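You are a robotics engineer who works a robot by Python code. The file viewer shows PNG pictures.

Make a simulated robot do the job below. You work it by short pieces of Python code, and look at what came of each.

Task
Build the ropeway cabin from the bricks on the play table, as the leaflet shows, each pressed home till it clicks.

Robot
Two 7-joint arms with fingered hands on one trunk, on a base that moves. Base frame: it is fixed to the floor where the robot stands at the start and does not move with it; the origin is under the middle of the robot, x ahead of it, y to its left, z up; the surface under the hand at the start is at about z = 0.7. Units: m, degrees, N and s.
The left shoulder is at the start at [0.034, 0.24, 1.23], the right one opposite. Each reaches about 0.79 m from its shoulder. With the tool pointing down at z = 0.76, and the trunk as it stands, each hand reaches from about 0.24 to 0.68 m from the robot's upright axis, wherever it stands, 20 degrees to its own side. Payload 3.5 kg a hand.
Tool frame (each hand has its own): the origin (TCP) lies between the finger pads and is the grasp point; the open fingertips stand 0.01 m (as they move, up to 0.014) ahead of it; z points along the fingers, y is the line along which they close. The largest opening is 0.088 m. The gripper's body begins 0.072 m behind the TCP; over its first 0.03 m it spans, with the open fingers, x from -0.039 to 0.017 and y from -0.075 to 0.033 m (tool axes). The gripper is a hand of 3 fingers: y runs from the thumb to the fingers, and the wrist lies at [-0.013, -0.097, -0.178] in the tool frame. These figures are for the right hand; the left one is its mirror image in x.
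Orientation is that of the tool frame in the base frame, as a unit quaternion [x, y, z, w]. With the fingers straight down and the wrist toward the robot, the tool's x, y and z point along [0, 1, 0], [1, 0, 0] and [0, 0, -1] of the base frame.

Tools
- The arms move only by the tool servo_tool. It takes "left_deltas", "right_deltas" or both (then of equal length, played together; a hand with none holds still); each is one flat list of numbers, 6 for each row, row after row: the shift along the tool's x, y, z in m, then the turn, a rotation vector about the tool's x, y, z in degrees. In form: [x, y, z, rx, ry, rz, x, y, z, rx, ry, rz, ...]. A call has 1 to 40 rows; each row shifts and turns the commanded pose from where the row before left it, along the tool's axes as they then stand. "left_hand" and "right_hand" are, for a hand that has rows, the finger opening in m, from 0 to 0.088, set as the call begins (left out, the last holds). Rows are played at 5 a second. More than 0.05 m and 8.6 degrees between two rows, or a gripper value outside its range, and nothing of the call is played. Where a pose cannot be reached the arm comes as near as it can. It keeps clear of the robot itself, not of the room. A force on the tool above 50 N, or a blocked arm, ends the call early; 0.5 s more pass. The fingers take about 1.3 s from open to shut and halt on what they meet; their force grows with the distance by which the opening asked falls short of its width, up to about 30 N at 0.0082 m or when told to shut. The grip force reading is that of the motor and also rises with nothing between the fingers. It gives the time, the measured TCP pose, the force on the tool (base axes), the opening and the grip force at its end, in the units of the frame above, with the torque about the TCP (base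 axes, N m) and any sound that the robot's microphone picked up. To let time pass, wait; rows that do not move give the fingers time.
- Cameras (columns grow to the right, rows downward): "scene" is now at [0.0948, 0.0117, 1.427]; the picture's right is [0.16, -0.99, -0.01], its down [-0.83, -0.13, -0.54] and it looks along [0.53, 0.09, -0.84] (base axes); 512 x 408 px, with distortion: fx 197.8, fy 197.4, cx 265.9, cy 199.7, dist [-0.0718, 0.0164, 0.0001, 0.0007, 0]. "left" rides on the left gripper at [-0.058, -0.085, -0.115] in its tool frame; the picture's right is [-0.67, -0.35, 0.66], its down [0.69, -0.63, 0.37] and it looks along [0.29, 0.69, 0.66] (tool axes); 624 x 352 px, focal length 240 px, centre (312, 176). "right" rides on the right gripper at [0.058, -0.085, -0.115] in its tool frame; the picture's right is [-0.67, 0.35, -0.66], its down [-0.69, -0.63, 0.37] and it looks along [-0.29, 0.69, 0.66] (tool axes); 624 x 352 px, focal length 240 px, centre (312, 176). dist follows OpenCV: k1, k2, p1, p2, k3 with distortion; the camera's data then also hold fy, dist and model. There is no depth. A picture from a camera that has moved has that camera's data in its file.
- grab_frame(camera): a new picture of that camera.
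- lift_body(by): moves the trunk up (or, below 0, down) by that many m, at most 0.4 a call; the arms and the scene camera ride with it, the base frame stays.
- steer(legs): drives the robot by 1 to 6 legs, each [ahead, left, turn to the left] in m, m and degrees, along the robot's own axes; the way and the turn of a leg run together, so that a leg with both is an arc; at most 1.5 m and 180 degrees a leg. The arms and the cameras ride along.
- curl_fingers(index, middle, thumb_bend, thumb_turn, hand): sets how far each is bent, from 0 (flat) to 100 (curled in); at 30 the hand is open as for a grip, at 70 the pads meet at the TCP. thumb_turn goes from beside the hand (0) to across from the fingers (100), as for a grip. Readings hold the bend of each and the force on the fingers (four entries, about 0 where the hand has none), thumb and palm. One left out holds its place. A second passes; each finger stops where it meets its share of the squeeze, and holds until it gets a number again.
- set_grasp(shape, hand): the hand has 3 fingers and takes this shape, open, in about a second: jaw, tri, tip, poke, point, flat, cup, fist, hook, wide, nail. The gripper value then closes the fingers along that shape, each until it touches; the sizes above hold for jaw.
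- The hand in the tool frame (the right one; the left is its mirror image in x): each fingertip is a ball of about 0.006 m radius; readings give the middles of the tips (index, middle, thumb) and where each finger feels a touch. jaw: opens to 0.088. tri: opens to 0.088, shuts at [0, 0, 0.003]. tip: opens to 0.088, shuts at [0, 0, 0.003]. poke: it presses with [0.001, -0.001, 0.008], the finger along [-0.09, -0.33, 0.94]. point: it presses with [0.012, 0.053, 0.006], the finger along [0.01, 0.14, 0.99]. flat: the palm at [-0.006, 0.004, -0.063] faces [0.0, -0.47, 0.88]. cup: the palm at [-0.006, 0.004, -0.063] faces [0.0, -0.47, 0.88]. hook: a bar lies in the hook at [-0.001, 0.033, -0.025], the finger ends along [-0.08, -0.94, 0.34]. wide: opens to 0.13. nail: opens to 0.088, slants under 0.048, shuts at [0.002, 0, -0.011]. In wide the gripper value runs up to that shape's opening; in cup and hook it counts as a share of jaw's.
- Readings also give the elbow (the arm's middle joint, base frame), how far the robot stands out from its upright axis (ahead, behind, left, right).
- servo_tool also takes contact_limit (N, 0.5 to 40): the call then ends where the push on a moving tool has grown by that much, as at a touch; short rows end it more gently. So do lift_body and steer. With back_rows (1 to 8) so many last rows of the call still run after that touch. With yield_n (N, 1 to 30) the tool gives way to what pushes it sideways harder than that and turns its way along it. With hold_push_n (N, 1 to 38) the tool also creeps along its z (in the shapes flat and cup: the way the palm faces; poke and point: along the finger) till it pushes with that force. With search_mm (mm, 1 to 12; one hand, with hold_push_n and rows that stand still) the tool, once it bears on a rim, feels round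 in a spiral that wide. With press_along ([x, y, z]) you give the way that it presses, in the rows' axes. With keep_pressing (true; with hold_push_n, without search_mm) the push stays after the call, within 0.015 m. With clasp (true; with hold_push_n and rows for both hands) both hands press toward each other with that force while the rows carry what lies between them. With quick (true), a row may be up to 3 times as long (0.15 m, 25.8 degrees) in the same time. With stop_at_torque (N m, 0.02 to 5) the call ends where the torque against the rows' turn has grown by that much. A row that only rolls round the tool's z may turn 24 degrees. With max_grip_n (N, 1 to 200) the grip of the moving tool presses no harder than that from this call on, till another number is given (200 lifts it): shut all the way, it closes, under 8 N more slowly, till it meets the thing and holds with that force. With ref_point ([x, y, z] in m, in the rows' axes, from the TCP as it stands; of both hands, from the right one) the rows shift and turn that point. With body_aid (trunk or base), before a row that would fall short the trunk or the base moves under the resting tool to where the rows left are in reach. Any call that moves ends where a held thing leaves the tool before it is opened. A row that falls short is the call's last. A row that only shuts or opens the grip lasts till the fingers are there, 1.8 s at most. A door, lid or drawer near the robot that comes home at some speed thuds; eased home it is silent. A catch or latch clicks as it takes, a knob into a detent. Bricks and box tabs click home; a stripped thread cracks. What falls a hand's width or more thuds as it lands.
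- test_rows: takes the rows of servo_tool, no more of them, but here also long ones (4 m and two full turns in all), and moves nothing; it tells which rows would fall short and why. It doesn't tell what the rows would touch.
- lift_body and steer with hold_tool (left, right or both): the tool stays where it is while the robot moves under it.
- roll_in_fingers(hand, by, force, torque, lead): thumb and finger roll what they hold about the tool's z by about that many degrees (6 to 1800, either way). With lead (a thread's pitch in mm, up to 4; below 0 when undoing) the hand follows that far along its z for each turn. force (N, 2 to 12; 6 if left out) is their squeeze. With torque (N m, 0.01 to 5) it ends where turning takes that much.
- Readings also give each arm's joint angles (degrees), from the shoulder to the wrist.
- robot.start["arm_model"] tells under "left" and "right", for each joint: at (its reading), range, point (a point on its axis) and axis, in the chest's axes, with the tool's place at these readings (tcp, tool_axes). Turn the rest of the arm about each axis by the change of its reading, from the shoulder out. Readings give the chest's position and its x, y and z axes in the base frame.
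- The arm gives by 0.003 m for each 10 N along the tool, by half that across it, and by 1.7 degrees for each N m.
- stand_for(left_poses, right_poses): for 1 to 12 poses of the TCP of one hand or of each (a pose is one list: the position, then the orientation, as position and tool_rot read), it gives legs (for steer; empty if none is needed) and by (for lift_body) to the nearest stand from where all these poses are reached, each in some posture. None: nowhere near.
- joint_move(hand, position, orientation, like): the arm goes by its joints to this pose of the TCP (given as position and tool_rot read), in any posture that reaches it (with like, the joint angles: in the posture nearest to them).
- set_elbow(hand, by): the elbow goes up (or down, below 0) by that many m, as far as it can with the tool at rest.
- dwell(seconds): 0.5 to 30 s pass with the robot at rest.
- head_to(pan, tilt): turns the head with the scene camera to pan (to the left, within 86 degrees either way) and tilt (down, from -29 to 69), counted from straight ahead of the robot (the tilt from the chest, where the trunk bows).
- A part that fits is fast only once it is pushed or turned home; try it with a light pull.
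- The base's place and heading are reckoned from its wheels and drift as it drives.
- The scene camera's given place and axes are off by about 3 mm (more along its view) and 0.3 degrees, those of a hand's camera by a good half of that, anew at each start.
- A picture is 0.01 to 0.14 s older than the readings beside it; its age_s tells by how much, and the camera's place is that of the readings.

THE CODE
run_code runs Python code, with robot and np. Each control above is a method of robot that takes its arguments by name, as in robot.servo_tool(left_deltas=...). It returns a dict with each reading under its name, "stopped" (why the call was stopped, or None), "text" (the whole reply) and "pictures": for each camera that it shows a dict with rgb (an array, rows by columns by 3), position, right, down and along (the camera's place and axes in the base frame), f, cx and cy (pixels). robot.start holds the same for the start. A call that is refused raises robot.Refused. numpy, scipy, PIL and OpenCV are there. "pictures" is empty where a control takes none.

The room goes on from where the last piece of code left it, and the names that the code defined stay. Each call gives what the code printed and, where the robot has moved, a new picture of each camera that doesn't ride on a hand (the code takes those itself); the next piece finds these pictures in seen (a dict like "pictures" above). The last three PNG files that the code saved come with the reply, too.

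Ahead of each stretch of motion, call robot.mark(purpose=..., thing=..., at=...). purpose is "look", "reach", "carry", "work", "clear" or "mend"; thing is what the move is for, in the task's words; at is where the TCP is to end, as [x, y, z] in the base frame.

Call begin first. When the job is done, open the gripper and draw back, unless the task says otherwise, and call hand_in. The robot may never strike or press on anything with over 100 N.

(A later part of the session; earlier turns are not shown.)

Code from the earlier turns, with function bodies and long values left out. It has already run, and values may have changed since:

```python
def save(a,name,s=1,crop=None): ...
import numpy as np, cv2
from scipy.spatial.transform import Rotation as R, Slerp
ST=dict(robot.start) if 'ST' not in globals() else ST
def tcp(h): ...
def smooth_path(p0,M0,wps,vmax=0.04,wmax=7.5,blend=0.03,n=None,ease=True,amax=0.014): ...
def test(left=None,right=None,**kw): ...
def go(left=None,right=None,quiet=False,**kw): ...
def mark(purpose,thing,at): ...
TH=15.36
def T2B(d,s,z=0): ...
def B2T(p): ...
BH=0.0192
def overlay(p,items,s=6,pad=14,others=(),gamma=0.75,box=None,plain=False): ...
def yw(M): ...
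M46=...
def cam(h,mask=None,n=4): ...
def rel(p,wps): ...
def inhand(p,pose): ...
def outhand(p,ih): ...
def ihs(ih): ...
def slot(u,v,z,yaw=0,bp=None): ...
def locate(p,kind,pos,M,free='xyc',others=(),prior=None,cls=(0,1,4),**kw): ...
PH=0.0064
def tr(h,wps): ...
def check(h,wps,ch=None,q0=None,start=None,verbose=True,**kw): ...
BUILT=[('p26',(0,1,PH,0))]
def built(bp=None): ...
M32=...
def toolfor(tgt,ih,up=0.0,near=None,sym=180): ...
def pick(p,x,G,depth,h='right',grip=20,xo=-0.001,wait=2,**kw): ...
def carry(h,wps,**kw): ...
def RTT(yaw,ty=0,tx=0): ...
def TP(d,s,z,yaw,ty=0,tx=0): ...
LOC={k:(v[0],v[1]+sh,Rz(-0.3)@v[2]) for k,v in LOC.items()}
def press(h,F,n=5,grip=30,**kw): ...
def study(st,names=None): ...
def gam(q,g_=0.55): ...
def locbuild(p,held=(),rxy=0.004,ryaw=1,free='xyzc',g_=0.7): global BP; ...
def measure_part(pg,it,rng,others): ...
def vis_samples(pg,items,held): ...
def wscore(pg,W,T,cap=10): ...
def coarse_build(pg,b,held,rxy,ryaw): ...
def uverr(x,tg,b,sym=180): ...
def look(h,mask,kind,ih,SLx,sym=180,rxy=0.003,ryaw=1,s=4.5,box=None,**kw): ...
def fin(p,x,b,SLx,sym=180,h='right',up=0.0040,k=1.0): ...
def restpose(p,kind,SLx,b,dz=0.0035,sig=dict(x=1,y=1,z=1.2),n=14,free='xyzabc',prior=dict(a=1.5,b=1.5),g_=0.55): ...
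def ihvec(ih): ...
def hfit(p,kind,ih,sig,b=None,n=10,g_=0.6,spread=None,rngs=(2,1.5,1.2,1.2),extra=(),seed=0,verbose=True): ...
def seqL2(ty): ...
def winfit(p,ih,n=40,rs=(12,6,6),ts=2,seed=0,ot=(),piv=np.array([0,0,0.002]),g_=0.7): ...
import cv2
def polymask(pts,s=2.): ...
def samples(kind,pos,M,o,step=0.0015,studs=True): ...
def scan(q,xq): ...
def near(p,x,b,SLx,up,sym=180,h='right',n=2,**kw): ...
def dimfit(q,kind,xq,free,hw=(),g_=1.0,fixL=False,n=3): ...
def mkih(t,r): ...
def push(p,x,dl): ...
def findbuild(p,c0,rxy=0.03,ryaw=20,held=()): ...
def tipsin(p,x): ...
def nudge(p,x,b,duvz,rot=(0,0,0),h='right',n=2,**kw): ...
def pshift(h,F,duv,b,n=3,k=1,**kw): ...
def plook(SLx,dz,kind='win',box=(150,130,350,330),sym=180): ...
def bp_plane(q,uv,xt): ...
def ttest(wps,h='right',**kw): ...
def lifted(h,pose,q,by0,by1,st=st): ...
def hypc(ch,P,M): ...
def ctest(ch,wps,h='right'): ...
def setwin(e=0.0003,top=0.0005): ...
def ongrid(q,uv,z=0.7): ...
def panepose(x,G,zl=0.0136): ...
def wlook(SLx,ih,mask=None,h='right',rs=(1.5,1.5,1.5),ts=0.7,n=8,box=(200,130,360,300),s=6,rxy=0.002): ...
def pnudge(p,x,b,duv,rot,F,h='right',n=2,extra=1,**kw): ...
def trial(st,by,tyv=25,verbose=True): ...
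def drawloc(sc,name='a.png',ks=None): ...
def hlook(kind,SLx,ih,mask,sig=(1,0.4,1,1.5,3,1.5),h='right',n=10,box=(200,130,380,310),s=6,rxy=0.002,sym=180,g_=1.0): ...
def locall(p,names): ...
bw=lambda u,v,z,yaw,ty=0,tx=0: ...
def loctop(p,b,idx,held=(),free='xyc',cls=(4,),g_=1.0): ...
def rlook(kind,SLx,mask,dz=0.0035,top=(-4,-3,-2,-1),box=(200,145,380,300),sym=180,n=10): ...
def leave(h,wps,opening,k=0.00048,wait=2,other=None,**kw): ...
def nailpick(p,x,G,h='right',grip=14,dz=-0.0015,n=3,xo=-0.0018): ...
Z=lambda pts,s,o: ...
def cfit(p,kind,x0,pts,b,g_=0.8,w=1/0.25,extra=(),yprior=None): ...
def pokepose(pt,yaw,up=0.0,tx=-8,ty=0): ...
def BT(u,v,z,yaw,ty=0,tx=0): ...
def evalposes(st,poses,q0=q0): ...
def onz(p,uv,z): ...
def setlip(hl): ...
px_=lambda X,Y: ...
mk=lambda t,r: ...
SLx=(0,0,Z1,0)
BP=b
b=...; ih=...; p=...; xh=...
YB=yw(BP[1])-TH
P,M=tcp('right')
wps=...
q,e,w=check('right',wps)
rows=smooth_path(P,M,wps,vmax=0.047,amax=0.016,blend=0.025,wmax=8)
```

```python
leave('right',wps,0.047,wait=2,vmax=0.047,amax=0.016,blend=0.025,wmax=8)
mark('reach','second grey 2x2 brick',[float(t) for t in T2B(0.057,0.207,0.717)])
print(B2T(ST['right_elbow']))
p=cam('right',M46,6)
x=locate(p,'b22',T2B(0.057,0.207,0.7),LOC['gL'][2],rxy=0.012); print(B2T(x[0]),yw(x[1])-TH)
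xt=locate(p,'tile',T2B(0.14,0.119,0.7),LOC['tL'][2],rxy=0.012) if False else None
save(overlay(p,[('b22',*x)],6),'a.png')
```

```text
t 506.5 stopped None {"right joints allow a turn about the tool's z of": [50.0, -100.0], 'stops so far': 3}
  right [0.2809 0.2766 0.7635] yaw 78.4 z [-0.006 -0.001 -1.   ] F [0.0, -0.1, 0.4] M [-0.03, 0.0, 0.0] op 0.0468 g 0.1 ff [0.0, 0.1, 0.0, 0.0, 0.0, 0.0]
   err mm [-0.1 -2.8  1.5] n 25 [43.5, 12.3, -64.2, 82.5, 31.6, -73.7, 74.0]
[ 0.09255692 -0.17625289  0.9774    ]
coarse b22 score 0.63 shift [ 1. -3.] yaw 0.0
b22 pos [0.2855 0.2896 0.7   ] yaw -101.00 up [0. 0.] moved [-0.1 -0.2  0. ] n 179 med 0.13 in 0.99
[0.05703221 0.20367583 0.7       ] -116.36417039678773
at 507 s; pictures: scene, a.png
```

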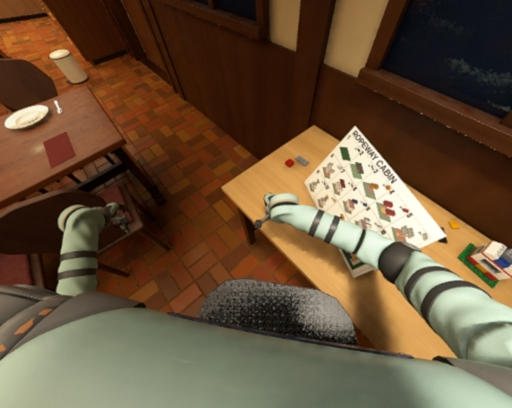

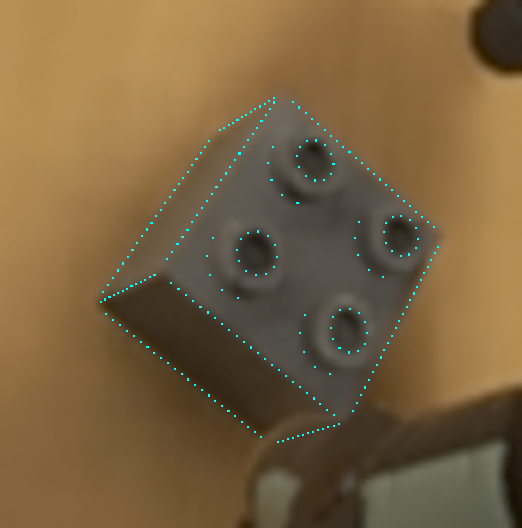

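```python
G=RTT(yw(x[1])-TH+180)
pick(p,x,G,0.016,grip=26,xo=-0.0015)
p=cam('right',M32,6); ih0=inhand(p,x); print(ihs(ih0))
tc=ST['right_touch']; yc=((tc[0][1]+tc[1][1])/2+tc[2][1])/2; print(yc)
xh=hfit(p,'b22',(ih0[0]*[1,0,1]+[0,-0.0008,0],ih0[1]),(2,0.3,1.5,2,3,3),n=12,g_=0.7); ih=inhand(p,xh); print(B2T(xh[0]),xh[1][:,2]); tipsin(p,xh)
save(overlay(p,[('b22',*xh)],7),'a.png')
```

```text
t 508.0 stopped None {"right joints allow a turn about the tool's z of": [40.0, -40.0], 'stops so far': 3}
  right [0.2842 0.2906 0.7162] yaw 79.3 z [ 0.003 -0.006 -1.   ] F [0.7, -0.7, 0.4] M [0.0, -0.02, 0.01] op 0.0468 g 0.1 ff [0.1, 0.0, 0.0, 0.0, 0.0, 0.0]
   err mm [ 1.2  1.7 -1.4] deg [-0.42 -0.15  0.24] q [44.2, 8.1, -66.9, 68.8, 26.5, -61.4, 70.3] n 5
t 510.0 stopped None {'left_mean force': [-0.13, -0.13, 0.17], 'right_mean force': [0.14, -0.15, 0.14], 'right_touch': [[0.0078, 0.0135, 0.0026], [-0.0087, 0.0144, 0.0033], [-0.0003, -0.0184, 0.0023]], "right joints allow a turn about the tool's z of": [40.0, -40.0], 'stops so far': 3}
  right [0.2836 0.2907 0.7159] yaw 79.3 z [ 0.003 -0.006 -1.   ] F [0.0, -0.1, 0.1] M [0.01, 0.01, 0.01] op 0.0216 g 26.3 ff [16.0, 10.5, 0.0, 0.1, 26.3, 0.0]
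inhand [-1.4  0.1 17. ] rot [-0.2  0.2  0.2]
-0.0022249999999999995
  held 0.638 [-0.4 -0.9 17.1 -0.7  1.6  0.3]
  held 0.637 [-0.4 -0.9 17.1 -0.7  1.6  0.3]
  held 0.636 [-0.4 -0.9 17.  -0.9  1.6  0.3]
[0.05572011 0.20323021 0.69982083] [ 0.02113939 -0.01326416  0.99968855]
tips [[-18.1, -7.9, 14.2], [-18.8, 7.3, 13.9], [19.9, -0.5, 15.3]] touch [[-14.5, -8.7, 14.1], [-15.5, 7.8, 13.9], [17.3, -0.4, 15.0]]
at 510 s; pictures: scene, a.png
```

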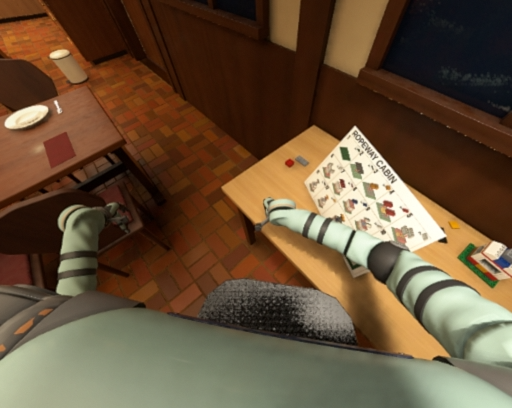

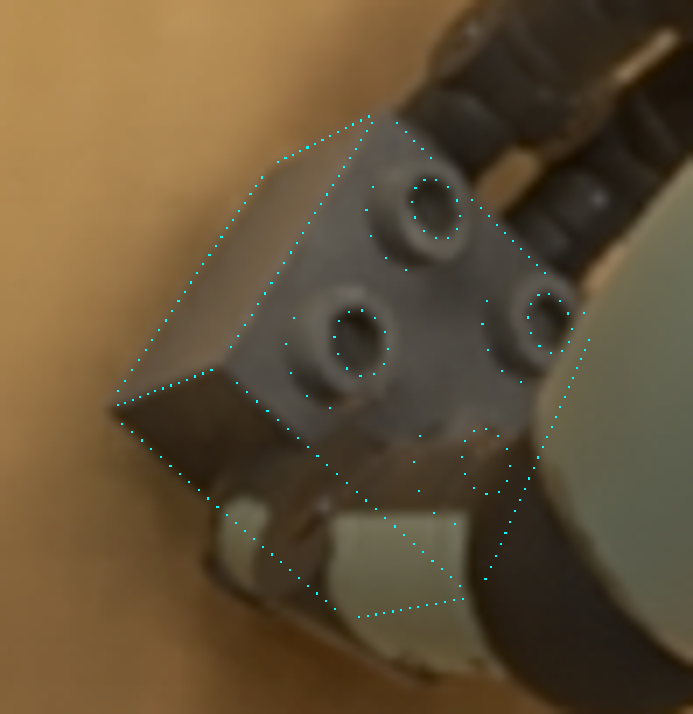

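```python
v_,F_=ihvec(ih); ih=mk((-0.1,-1.4,16.4),(-0.7,1.2,0.3))
Z2=3*PH+5*BH; SLx=(0,0,Z2,0)
tg=slot(*SLx)
Pg,Mg=toolfor(tg,ih,0.016,RTT(YB-90),90); print(B2T(Pg),yw(Mg)-TH-90,Mg[:,2])
P,M=tcp('right')
wps=[(P+[0,0,0.015],M),TP(0.053,0.19,0.76,63),TP(0.045,0.10,0.78,60,2),TP(0.04,-0.06,0.785,55,8),TP(0.06,-0.22,0.78,45,22),TP(0.22,-0.385,0.812,18,10),TP(0.42,-0.449,0.865,-5,1),(Pg+[0,0,0.010],Mg),(Pg,Mg)]
mark('carry','second grey 2x2 brick',[float(t) for t in Pg-[0,0,0.016]])
carry('right',wps,vmax=0.047,amax=0.016,blend=0.025,wmax=8)
p=cam('right',M32,6); b=findbuild(p,BP,0.008,2,held=[('b22',*outhand(p,ih))]); BP=b
p,xh,b,ih=hlook('b22',SLx,ih,M32,sig=(1,0.3,1,1.5,2,1.5),box=(190,140,380,330),s=5,g_=0.8,sym=90); tipsin(p,xh)
```

```text
[ 0.48017787 -0.45429394  0.84757591] -7.843154015319925 [-0.00943292 -0.02233417 -0.99970606]
check right ikerr 0.0003 {'leaf': (0.053, 'palm'), 'table': (0.091, 'wr'), 'sill': (0.087, 'wr'), 'wall': (0.101, 'palm')} q [ 16.  89. -49.  69.  76. -31.  63.] elbow [ 0.149 -0.497  1.184]
t 515.2 stopped None {'right_touch': [[0.0072, 0.0138, 0.0035], [-0.0082, 0.0142, 0.0028], [0.0022, -0.0169, 0.0023]], "right joints allow a turn about the tool's z of": [90.0, 0.0], 'stops so far': 3}
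  right [ 0.8654 -0.2383  0.8419] yaw 7.2 z [-0.016 -0.015 -1.   ] F [-0.1, -0.1, -0.3] M [-0.01, -0.04, 0.02] op 0.0213 g 25.3 ff [16.7, 8.6, 0.1, 0.0, 25.3, 0.0]
   err mm [-2.4 -5.6 -5.7] deg [ 0.41  0.37 -0.3 ] q [16.5, 89.3, -50.8, 68.8, 75.9, -29.3, 63.3] n 24
[[ 0.628  0.002  0.002  0.   ]
 [ 0.622  0.     0.002  0.   ]
 [ 0.577  0.     0.002 -2.   ]
 [ 0.548  0.002  0.002 -2.   ]]
coarse build 0.67 [-0.001  0.     0.   ]
build [ 0.4796 -0.4532  0.6995] yaw 81.57 n 2110 med 0.37
  held 0.481 [ 1.3 -1.6 16.7 -0.2  2.4  0.1]
  held 0.481 [ 1.3 -1.6 16.7 -0.2  2.4  0.1]
  held 0.481 [ 1.3 -1.6 16.7 -0.2  2.4  0.1]
OFF u,v,z mm [-3.36 -3.97 10.87]  rot about u,v,z [0.47 1.63 0.17]
tips [[-18.3, -7.4, 13.8], [-18.4, 8.4, 14.2], [19.6, -1.5, 14.7]] touch [[-15.4, -6.5, 12.9], [-15.8, 8.9, 14.2], [15.3, -1.5, 14.4]]
at 515 s; pictures: scene, a.png
```

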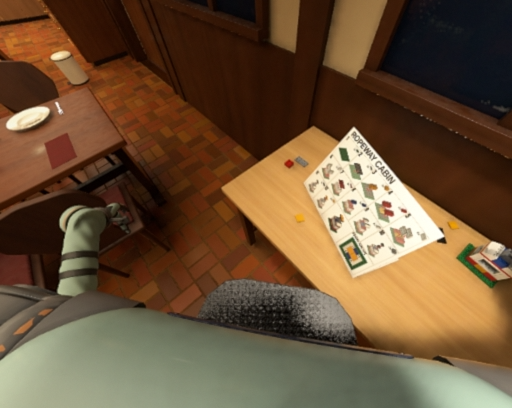

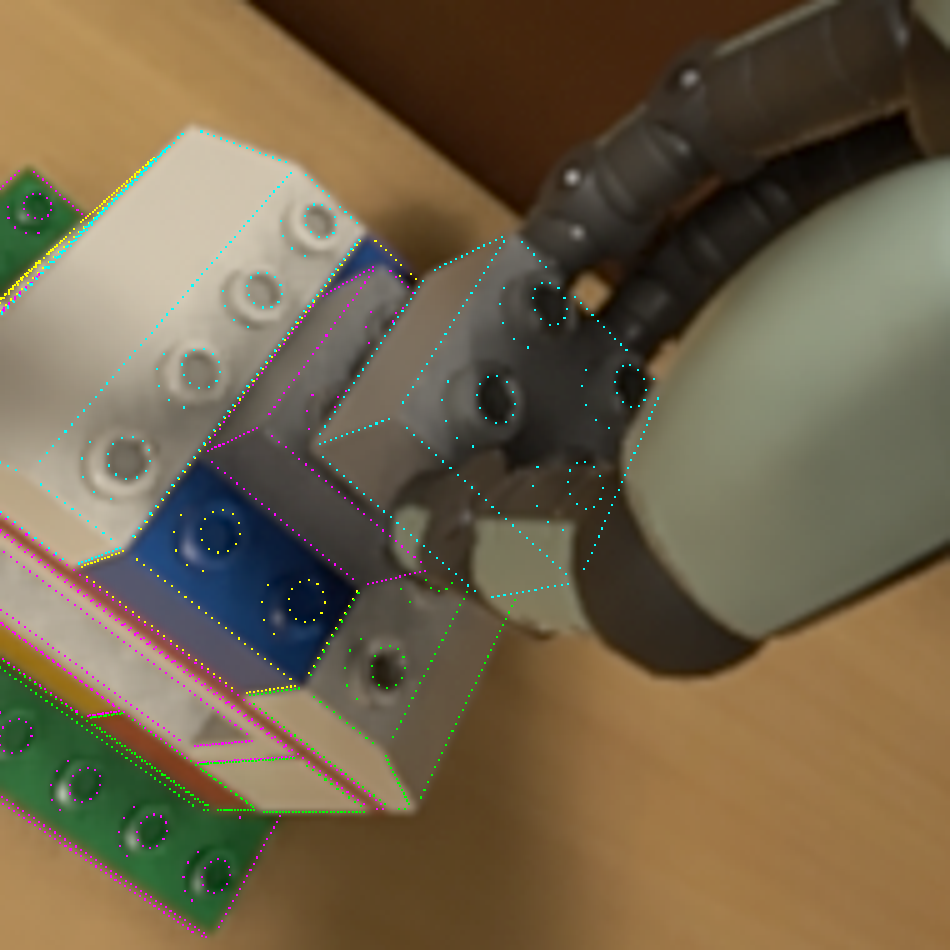

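```python
near(p,xh,b,SLx,0.0068,sym=90)
p,xh,b,ih=hlook('b22',SLx,ih,M32,sig=(1,0.3,1,1.5,2,1.5),box=(210,155,350,295),s=7,g_=0.8,sym=90); tipsin(p,xh)
```

```text
move [ 3.31  4.27 -4.05] [-1.57 -0.66 -0.16]
t 516.0 stopped None {'right_touch': [[0.008, 0.014, 0.0028], [-0.0085, 0.0143, 0.003], [0.0014, -0.0171, 0.0012]], "right joints allow a turn about the tool's z of": [90.0, 0.0], 'stops so far': 3}
  right [ 0.87   -0.2332  0.8386] yaw 7.2 z [-0.003 -0.048 -0.999] F [0.7, 0.3, 0.2] M [0.03, 0.03, 0.0] op 0.0213 g 25.5 ff [16.8, 8.7, 0.1, 0.1, 25.3, 0.0]
   err mm [1.3 0.8 0.7] deg [-0.34 -0.11  0.18] q [18.2, 87.6, -50.8, 67.6, 72.3, -32.1, 65.6] n 2
coarse build 0.70 [0.001 0.    0.   ]
build [ 0.4797 -0.4531  0.7003] yaw 81.57 n 2137 med 0.45
  held 0.531 [ 1.5 -1.6 16.8  0.1  3.3  0.2]
  held 0.531 [ 1.5 -1.6 16.8  0.1  3.3  0.2]
  held 0.531 [ 1.5 -1.6 16.8  0.1  3.3  0.2]
OFF u,v,z mm [0.69 1.57 7.24]  rot about u,v,z [0.2  0.43 0.13]
tips [[-18.2, -7.5, 13.9], [-18.4, 8.3, 14.5], [19.6, -1.5, 14.7]] touch [[-15.5, -7.4, 13.6], [-15.9, 9.1, 14.4], [15.5, -0.8, 15.5]]
at 516 s; pictures: scene, a.png
```

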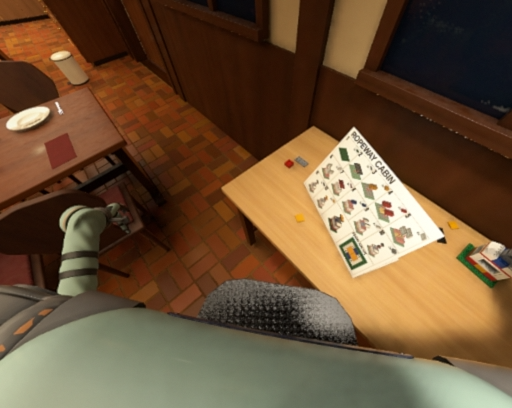

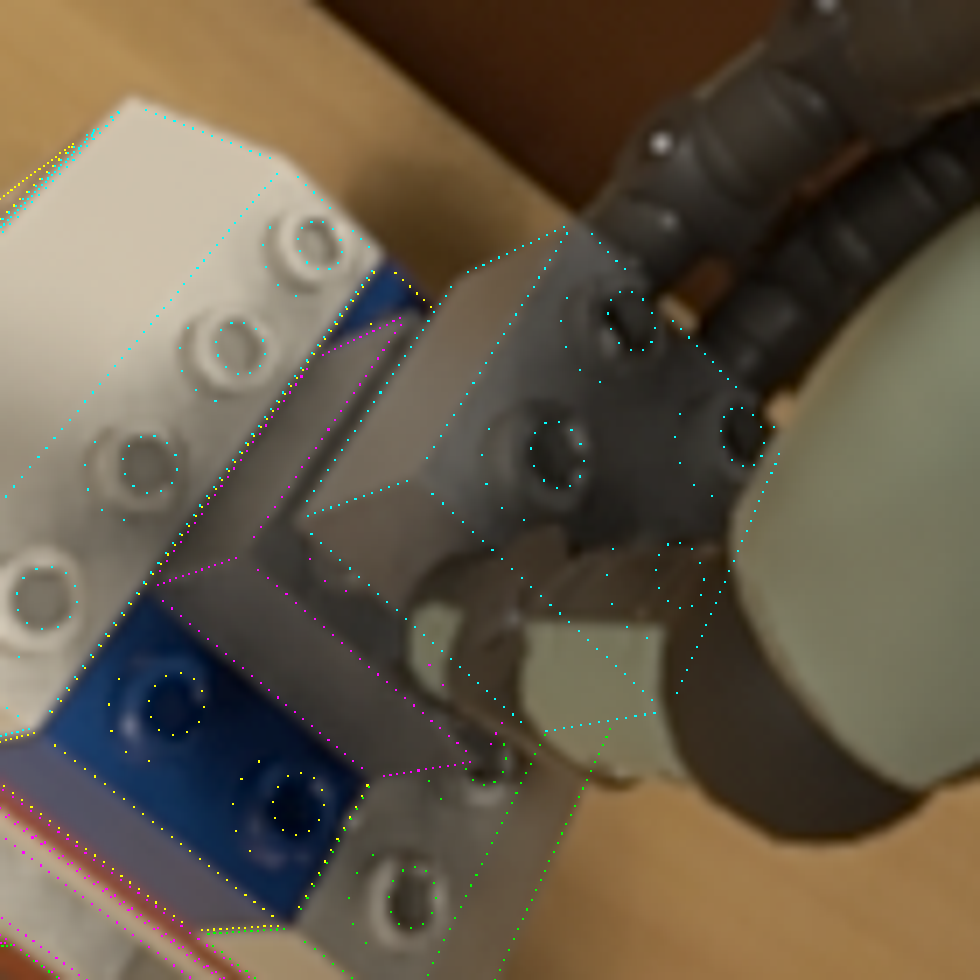

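```python
nudge(p,xh,b,(-0.5,-1.5,-2.0),n=2)
p,xh,b,ih=hlook('b22',SLx,ih,M32,sig=(1,0.3,1,1.5,2,1.5),box=(210,155,350,295),s=7,g_=0.8,sym=90); tipsin(p,xh)
```

```text
t 517.5 stopped None {'right_touch': [[0.0028, 0.0151, 0.0034], [-0.007, 0.0124, 0.0032], [0.004, -0.017, 0.0021]], "right joints allow a turn about the tool's z of": [90.0, 0.0], 'stops so far': 3}
  right [ 0.8674 -0.2323  0.8364] yaw 7.2 z [-0.002 -0.051 -0.999] F [0.2, 0.2, -0.3] M [0.01, 0.01, -0.03] op 0.0212 g 25.7 ff [17.1, 8.8, 0.1, 0.0, 25.5, 0.0]
coarse build 0.70 [ 0.001 -0.001  0.   ]
build [ 0.4796 -0.4539  0.7006] yaw 81.64 n 2138 med 0.44
  held 0.223 [ 0.6 -1.5 16.9  0.6  2.9  2.2]
  held 0.215 [ 0.8 -1.5 16.7  0.3  3.1  2.6]
  held 0.214 [ 2.7 -1.5 16.5  0.4  6.4  0.6]
OFF u,v,z mm [ 0.37 -0.77  5.79]  rot about u,v,z [ 0.64 -0.09 -1.95]
tips [[-18.7, -3.2, 13.7], [-17.5, 8.7, 14.9], [18.5, -4.3, 14.7]] touch [[-16.3, -3.5, 13.5], [-14.0, 6.3, 14.2], [15.8, -3.6, 14.4]]
at 517 s; pictures: scene, a.png
```

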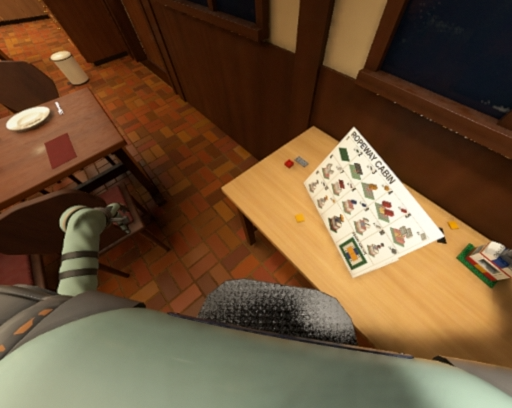

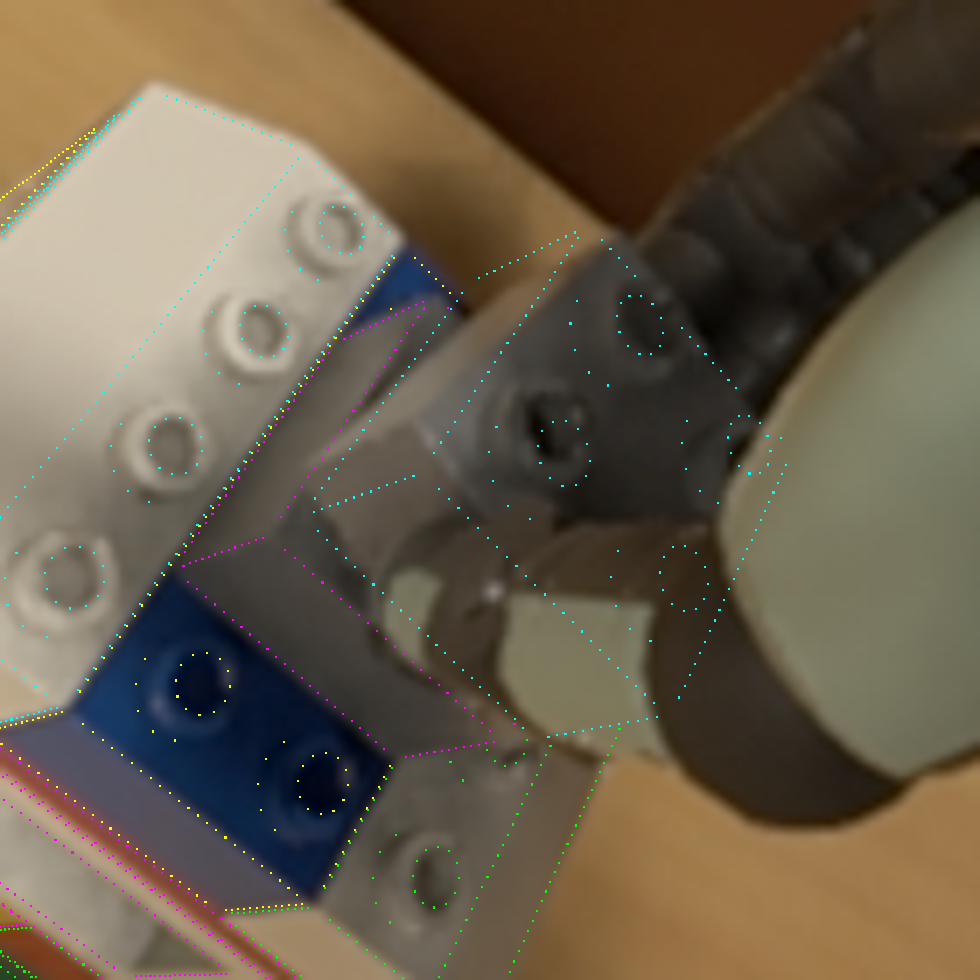

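```python
box=(210,155,350,295)
pts7=[(625,232),(660,215),(700,170),(780,90),(860,20),(870,0),(980,0),(980,760),(905,778),(850,815),(790,830),(720,805),(670,760),(590,765),(540,745),(470,700),(420,672),(385,630),(380,580),(400,545),(450,515),(540,505),(560,520),(715,518),(725,470),(760,405),(735,365),(690,300),(650,255)]
Mb_=M32.copy(); Mb_[155:295,210:350]=0
m_=np.zeros((352,624),np.uint8); cv2.fillPoly(m_,[np.round(np.array(pts7)/7+[210,155]-0.5).astype(np.int32)],1)
MB=(Mb_.astype(bool)|m_.astype(bool)).astype(M32.dtype)
p['mask']=MB
best=[]
v_,F_=ihvec(ih)
for a in (9,13,17):
    xh=hfit(p,'b22',mk((1.5,-1.5,16.8),(0,2,a)),(2,0.6,1.2,2,3,4),b,n=10,g_=0.8,rngs=(4,3,2,1.5,1.2))
    W_,T_=vis_samples(gam(p,0.8),[('b22',*xh)],[]); best.append((wscore(gam(p,0.8),W_,T_),xh))
xh=max(best,key=lambda t:t[0])[1]; ih=inhand(p,xh); print(uverr(xh,slot(*SLx,bp=b),b,90)); tipsin(p,xh)
save(overlay(p,[('b22',*xh),('base',*b)]+built(b),7,box=box),'a.png')
```

```text
held 0.535 [ 0.3 -1.6 16.4 -0.5  1.1 13.6]
  held 0.535 [ 0.3 -1.6 16.4 -0.5  1.1 13.6]
  held 0.535 [ 0.3 -1.6 16.4 -0.5  1.1 13.6]
  held 0.542 [ 0.3 -1.6 16.4 -0.5  1.1 13.7]
  held 0.541 [ 0.3 -1.6 16.4 -0.5  1.1 13.7]
  held 0.541 [ 0.3 -1.6 16.4 -0.5  1.1 13.7]
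  held 0.540 [ 0.3 -1.6 16.4 -0.6  1.  13.7]
  held 0.540 [ 0.3 -1.6 16.4 -0.6  1.  13.7]
  held 0.539 [ 0.3 -1.6 16.4 -0.5  1.1 13.7]
OFF u,v,z mm [ 0.09 -0.83  6.28]  rot about u,v,z [ -0.87  -1.99 -13.45]
tips [[-18.0, -6.8, 12.8], [-19.3, 5.1, 13.7], [18.6, -0.4, 14.8]] touch [[-15.7, -6.7, 12.8], [-15.4, 3.5, 13.2], [15.8, -0.2, 14.4]]
at 517 s; pictures: a.png
```

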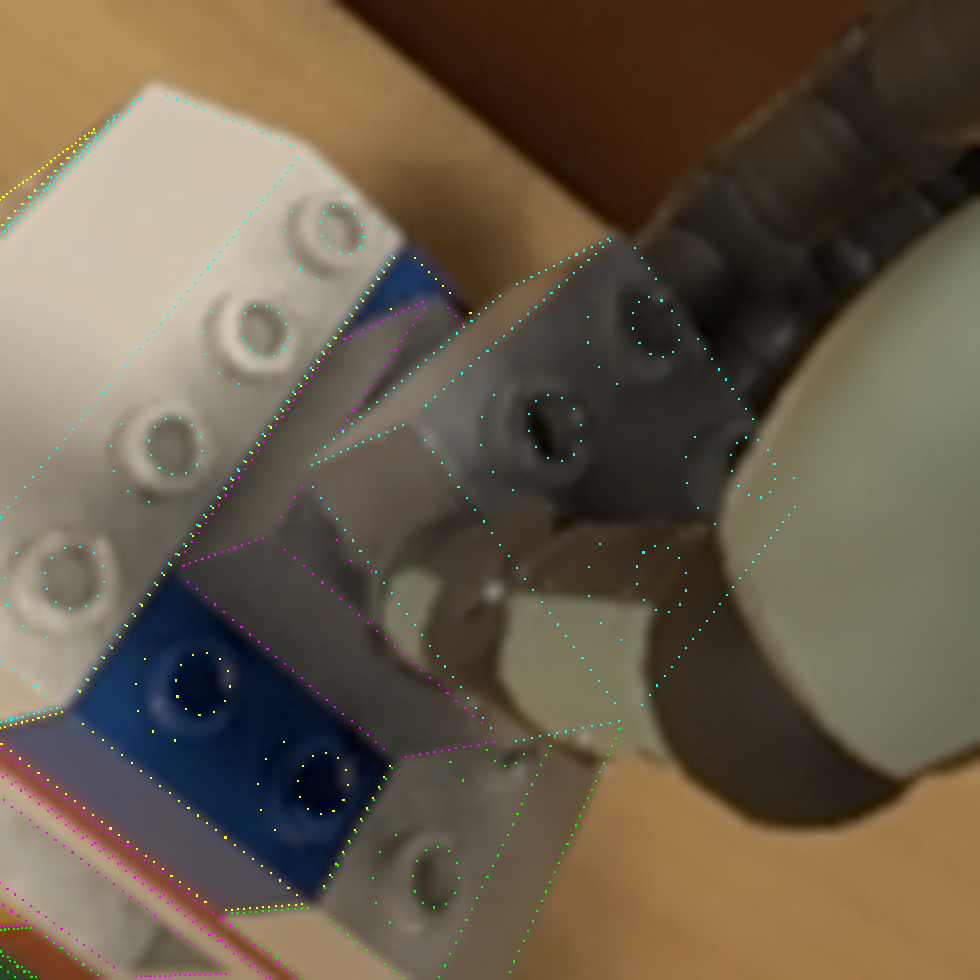

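```python
tg=slot(*SLx,bp=b); Pg,Mg=toolfor((tg[0]+b[1][:,2]*0.0068,tg[1]),ih,0,p['M'],90)
wps=rel(p,[(Pg,Mg)]); print(((Pg-p['tcp'])*1000).round(1),R.from_matrix(Mg@p['M'].T).as_rotvec(degrees=True).round(1))
print(test(right=wps,wmax=5)['text']); check('right',wps); print(ST['right_joint angles'],B2T(ST['right_elbow']))
print([ (j['range']) for j in robot.start['arm_model']['right']['joints']] if 'joints' in robot.start['arm_model']['right'] else robot.start['arm_model']['right'].keys())
```

```text
[ 1.  -0.2  0.5] [ 2.   1.1 13.4]
6 rows: every row is in reach
right fingertips at the last pose, as now bent (base frame): [[0.885, -0.225, 0.835], [0.886, -0.236, 0.835], [0.848, -0.236, 0.836]]
every row is in reach
right fingertips at the last pose, as now bent (base frame): [[0.885, -0.225, 0.835], [0.886, -0.236, 0.835], [0.848, -0.236, 0.836]]
check right ikerr 0.0003 {'leaf': (0.191, 'cam'), 'table': (0.202, 'wr'), 'sill': (0.088, 'wr'), 'wall': (0.1, 'palm')} q [ 16.  87. -49.  63.  98. -23.  26.] elbow [ 0.15  -0.499  1.175]
[17.7, 87.8, -50.6, 68.6, 70.9, -32.2, 67.4] [ 0.15197256 -0.49528679  1.18      ]
dict_keys(['at', 'range', 'point', 'axis', 'slides', 'tcp', 'tool_axes'])
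at 517 s; pictures: scene
```

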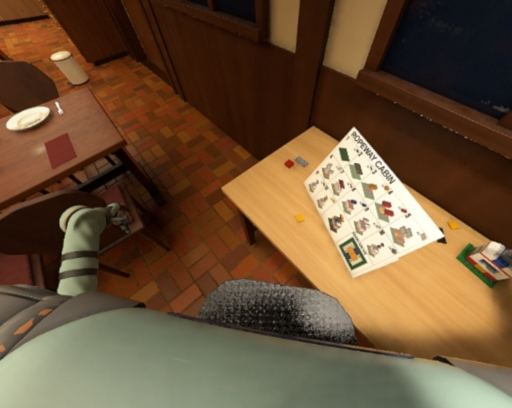

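```python
mark('mend','second grey 2x2 brick',[float(t) for t in wps[0][0]])
go(right=wps,wmax=5)
p,xh,b,ih=hlook('b22',SLx,ih,MB,sig=(1,0.3,1,1.5,2,1.5),box=(210,155,350,295),s=7,g_=0.8,sym=90); tipsin(p,xh)
```

```text
t 519.1 stopped None {'right_touch': [[0.0074, 0.0119, 0.0028], [-0.0084, 0.0158, 0.0041], [-0.0062, -0.0167, 0.0017]], "right joints allow a turn about the tool's z of": [0.0, 0.0], 'stops so far': 3}
  right [ 0.8684 -0.2332  0.8379] yaw 20.5 z [-0.011 -0.009 -1.   ] F [-0.2, 0.2, -0.3] M [-0.01, -0.01, 0.03] op 0.0202 g 25.6 ff [13.6, 12.2, 0.0, 0.0, 25.8, 0.0]
   err mm [ 0.  -0.7  1. ] deg [ 0.52 -0.11 -0.16] q [14.8, 87.4, -48.3, 63.4, 99.5, -22.4, 24.1] n 6
coarse build 0.67 [-0.002  0.001  0.   ]
build [ 0.4773 -0.4529  0.7   ] yaw 81.46 n 1730 med 0.38
  held 0.218 [ 1.1 -1.3 15.6 -1.3  2.  14.8]
  held 0.207 [ 1.2 -1.6 16.7 -2.   3.  13.7]
  held 0.202 [ 1.2 -1.5 16.6 -1.5  2.6 14.8]
OFF u,v,z mm [ 0.51 -0.12  6.29]  rot about u,v,z [-0.69  1.75 -1.07]
tips [[-14.9, -12.7, 12.8], [-22.3, 2.5, 11.1], [15.7, 11.9, 15.4]] touch [[-11.4, -9.9, 12.3], [-19.2, 4.4, 11.4], [12.7, 10.5, 14.6]]
at 519 s; pictures: scene, a.png
```

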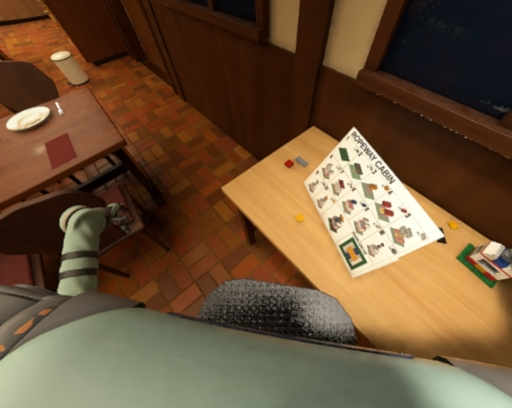

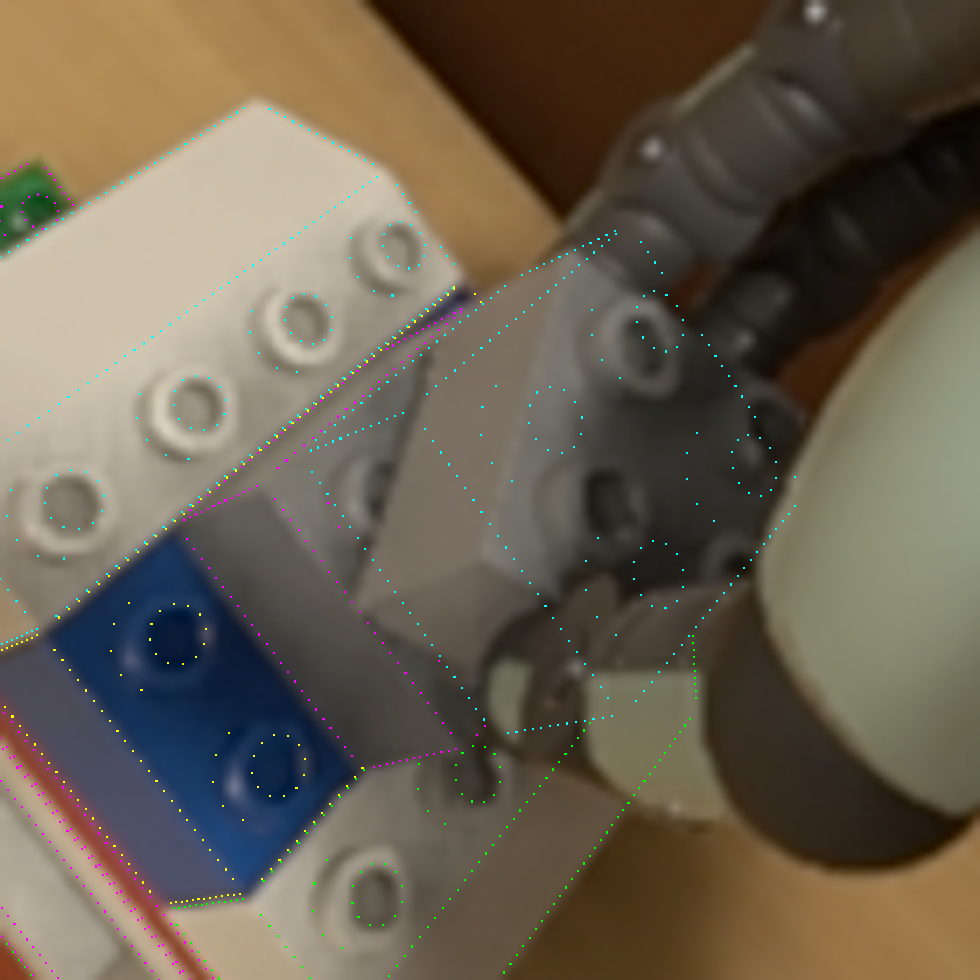

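```python
ihn=mk((0.5,-1.4,16.6),(-0.3,2.0,0.0))
tg=slot(*SLx,bp=b); Pg,Mg=toolfor((tg[0]+b[1][:,2]*0.0075,tg[1]),ihn,0,RTT(YB-90),90)
wps=rel(p,[(Pg,Mg)]); print(((Pg-p['tcp'])*1000).round(1),R.from_matrix(Mg@p['M'].T).as_rotvec(degrees=True).round(1))
print(test(right=wps,wmax=5)['text'][:60])
go(right=wps,wmax=5,max_grip_n=15)
p=cam('right',M32,6); save(overlay(p,[('b22',*outhand(p,ihn))],7,box=box),'a.png'); print(ST['right_fingertips'])
```

```text
[-0.1  0.3  2.2] [ -1.8  -0.6 -13.7]
6 rows: every row is in reach
right fingertips at the last pose, as now bent (base frame): [[0.882, -0.222, 0.837], [0.888, -0.238, 0.836], [0.85, -0.242, 0.84]]
every row is in reach
right fingertips at the last pose, as 
t 520.8 stopped None {'right_touch': [[0.0038, 0.0157, 0.004], [-0.0091, 0.0133, 0.0032], [0.0011, -0.0172, 0.0021]], "right joints allow a turn about the tool's z of": [90.0, 0.0], 'stops so far': 3}
  right [ 0.8686 -0.2338  0.84  ] yaw 6.7 z [-0.005 -0.039 -0.999] F [-0.6, -0.3, -1.2] M [0.05, -0.02, -0.04] op 0.023 g 15.2 ff [10.2, 4.6, 0.1, 0.0, 14.7, 0.1]
   err mm [ 0.3 -0.9 -0.1] deg [-0.09 -0.11 -0.06] q [18.5, 88.6, -52.3, 68.7, 72.3, -31.3, 67.3] n 6
[[0.0035, 0.0182, 0.0042], [-0.009, 0.0163, 0.003], [0.0016, -0.021, 0.0012]]
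at 521 s; pictures: scene, a.png
```

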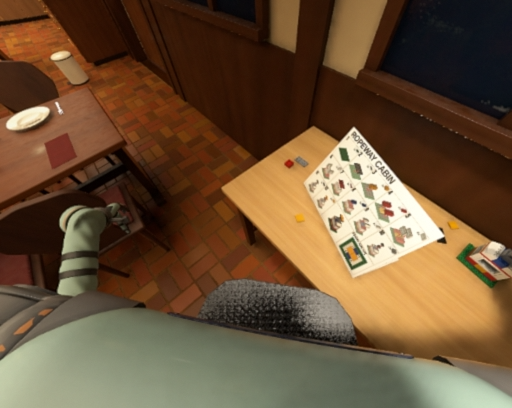

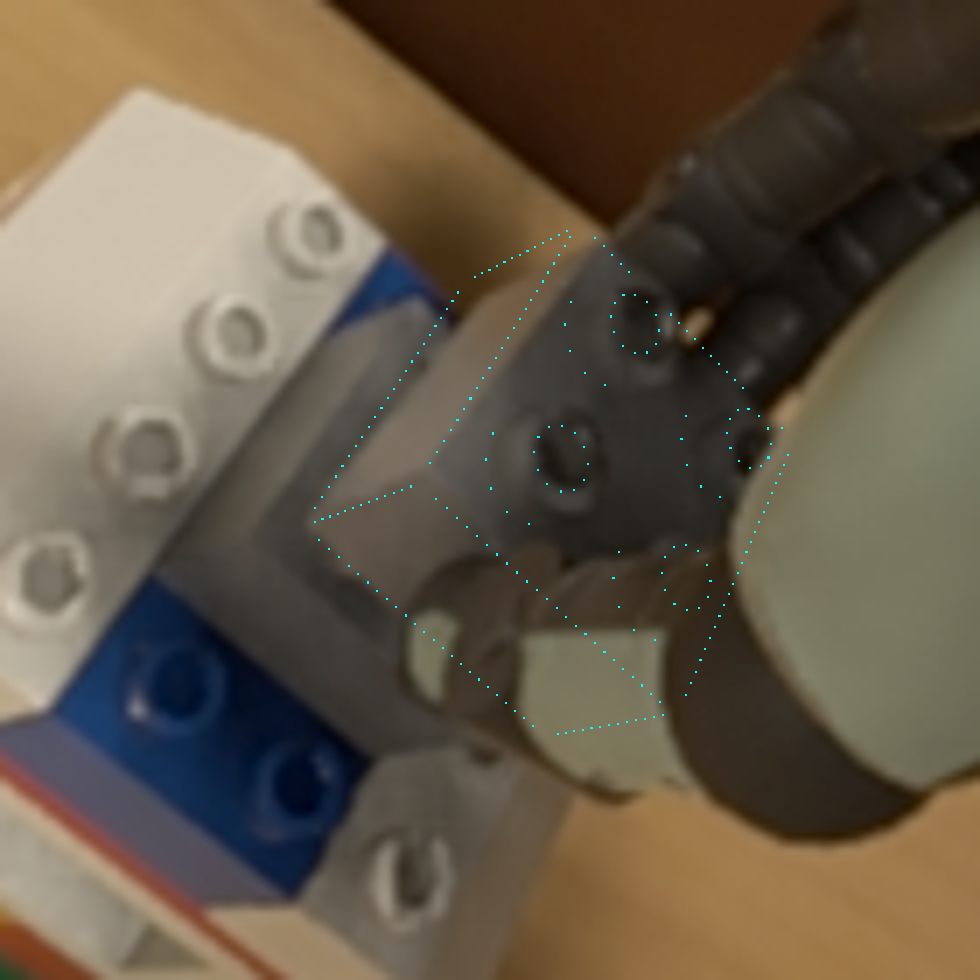

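```python
p,xh,b,ih=hlook('b22',SLx,mk((-0.5,-1.6,16.6),(0,2,4.5)),M32,sig=(1.5,0.4,1.2,2,2.5,3),box=(210,155,350,295),s=7,g_=0.8,sym=90,n=16); tipsin(p,xh); print(p['st']['time_s'],p['st']['right_fingertips'])
```

```text
coarse build 0.68 [0.001 0.    0.   ]
build [ 0.4777 -0.4524  0.6997] yaw 81.12 n 2131 med 0.43
  held 0.502 [-0.9 -1.5 17.1  0.2  1.8  5.3]
  held 0.502 [-0.9 -1.5 17.1  0.2  1.8  5.3]
  held 0.502 [-0.9 -1.5 17.1  0.2  1.8  5.3]
OFF u,v,z mm [-1.78 -0.92  8.75]  rot about u,v,z [ 0.26 -0.87 -5.1 ]
tips [[-19.2, -6.6, 12.8], [-18.4, 5.9, 14.4], [19.7, -1.2, 15.8]] touch [[-16.7, -6.7, 13.0], [-15.5, 6.3, 14.2], [15.9, -1.0, 14.9]]
520.8 [[0.0035, 0.0182, 0.0042], [-0.009, 0.0163, 0.003], [0.0016, -0.021, 0.0012]]
at 521 s; pictures: a.png
```

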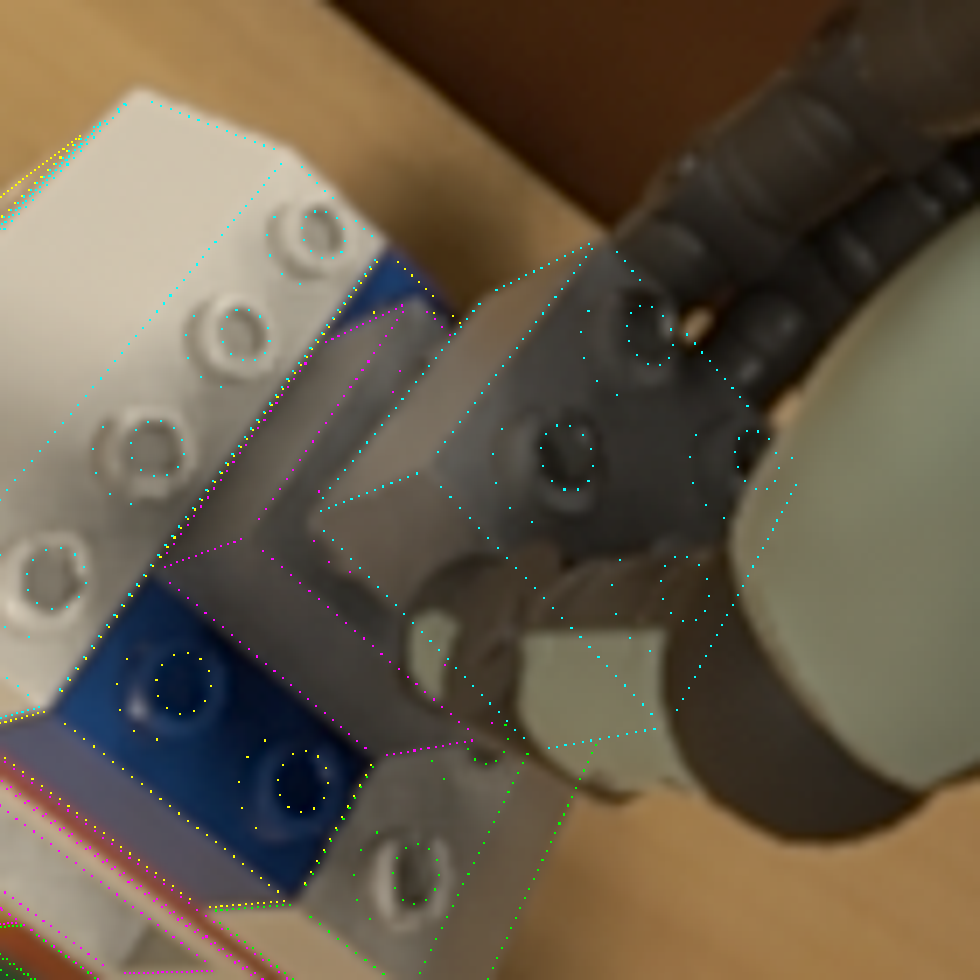

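```python
near(p,xh,b,SLx,0.0058,sym=90)
p,xh,b,ih=hlook('b22',SLx,ih,M32,sig=(1,0.3,1,1.5,2,2),box=(210,155,350,295),s=7,g_=0.8,sym=90); tipsin(p,xh)
```

```text
move [ 0.48  1.74 -2.91] [ 0.94 -0.21  5.09]
t 521.7 stopped None {'right_touch': [[0.004, 0.014, 0.0037], [-0.0083, 0.0142, 0.0032], [-0.001, -0.0168, 0.0023]], "right joints allow a turn about the tool's z of": [90.0, 0.0], 'stops so far': 3}
  right [ 0.8678 -0.2295  0.8368] yaw 11.7 z [ 0.003 -0.025 -1.   ] F [-0.7, 0.3, 0.5] M [0.01, -0.01, -0.02] op 0.023 g 15.6 ff [9.3, 5.5, 0.0, 0.0, 14.8, 0.0]
   err mm [-1.3  2.6 -0.3] deg [-0.17 -0.07 -0.13] q [18.0, 88.3, -52.7, 67.3, 76.4, -26.0, 56.9] n 3
coarse build 0.68 [ 0.002 -0.001  0.   ]
build [ 0.4789 -0.4532  0.6991] yaw 81.65 n 2108 med 0.38
  held 0.508 [-1.8 -1.5 17.   0.2  2.3  2.3]
  held 0.508 [-1.8 -1.5 17.   0.2  2.3  2.3]
  held 0.378 [-0.6 -1.6 18.2 -0.   4.5  7.1]
OFF u,v,z mm [ 0.16 -0.24  5.46]  rot about u,v,z [-0.21  0.46  2.42]
tips [[-19.1, -7.1, 12.3], [-18.0, 5.9, 14.3], [18.8, -1.5, 14.7]] touch [[-15.2, -7.0, 13.1], [-15.9, 5.3, 14.1], [15.4, -0.8, 14.6]]
at 522 s; pictures: scene, a.png
```

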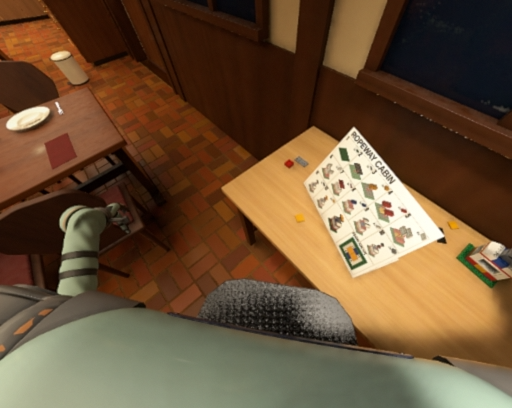

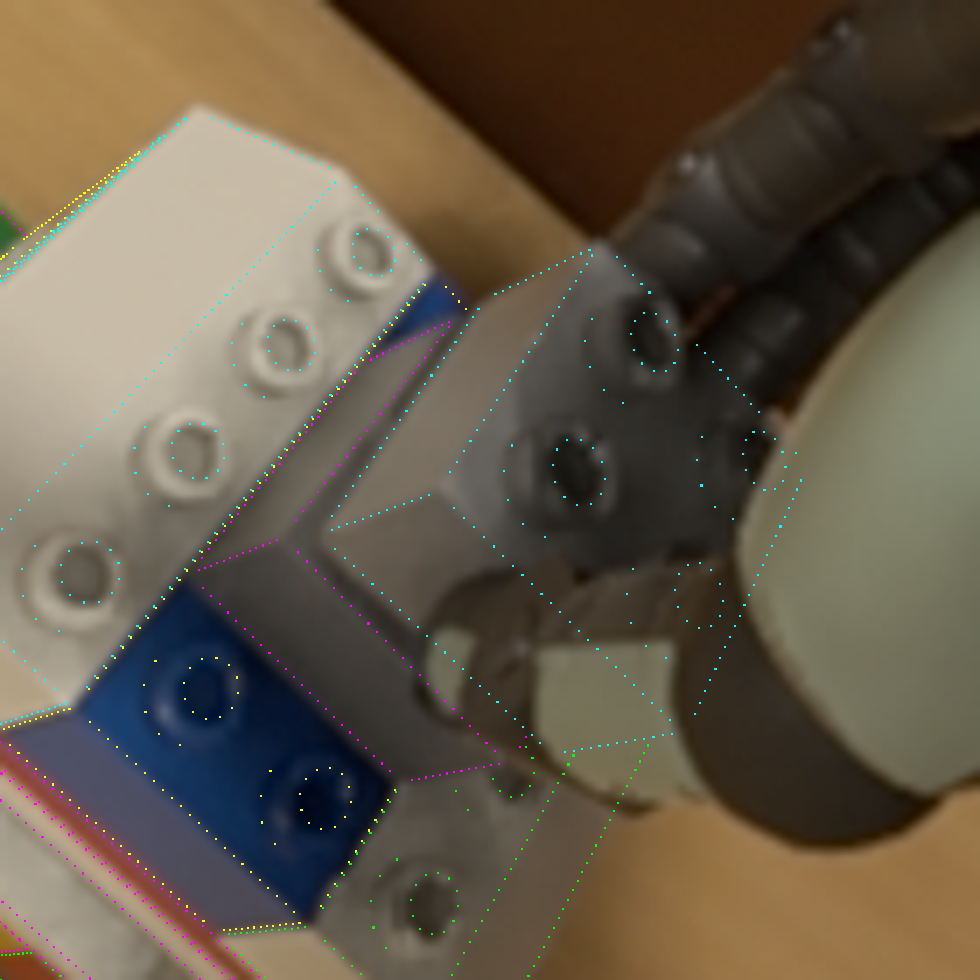

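```python
nudge(p,xh,b,(0.0,0.2,-0.6),rot=(0,0,-2.5),n=1)
mark('work','second grey 2x2 brick',[float(t) for t in tcp('right')[0]-[0,0,0.005]])
press('right',6,3,grip=None)
p,xh,b,ih=hlook('b22',SLx,ih,M32,sig=(1,0.3,1,1.5,2,2),box=(210,155,350,295),s=7,g_=0.8,sym=90); tipsin(p,xh)
```

```text
t 522.3 stopped None {'right_touch': [[0.0041, 0.0145, 0.0034], [-0.0084, 0.014, 0.0023], [-0.0001, -0.0176, 0.0022]], "right joints allow a turn about the tool's z of": [90.0, 0.0], 'stops so far': 3}
  right [ 0.8694 -0.231   0.8371] yaw 9.4 z [-0.004 -0.023 -1.   ] F [0.8, -0.1, -0.5] M [0.03, -0.01, -0.02] op 0.023 g 15.2 ff [9.3, 5.5, 0.0, 0.0, 14.6, 0.0]
t 523.1 stopped None {'left_mean force': [0.01, 0.06, 0.19], 'right_mean force': [0.0, -0.17, 1.99], 'right_touch': [[0.0042, 0.0147, 0.0043], [-0.0093, 0.0137, 0.0031], [-0.0005, -0.0173, 0.0023]], "right joints allow a turn about the tool's z of": [90.0, 0.0], 'stops so far': 3}
  right [ 0.8704 -0.23    0.8341] yaw 9.5 z [ 0.001 -0.024 -1.   ] F [1.8, -0.4, 5.0] M [0.02, 0.0, 0.01] op 0.0236 g 15.2 ff [10.5, 5.7, 0.1, 0.0, 14.7, 0.0]
HEARD None
coarse build 0.69 [ 0.002 -0.002  0.   ]
build [ 0.4791 -0.4554  0.7001] yaw 81.56 n 2112 med 0.41
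  held 0.543 [-2.2 -1.5 16.7  0.1  1.4  2.1]
  held 0.543 [-2.2 -1.5 16.7  0.1  1.4  2.1]
  held 0.543 [-2.2 -1.5 16.7  0.1  1.4  2.1]
OFF u,v,z mm [ 0.22 -0.13  3.34]  rot about u,v,z [-0.27 -0.13  0.32]
tips [[-19.1, -7.2, 12.0], [-18.0, 5.8, 13.8], [18.8, -1.6, 14.4]] touch [[-15.9, -7.3, 12.2], [-15.4, 6.2, 13.7], [15.9, -1.4, 14.3]]
at 523 s; pictures: scene, a.png
```

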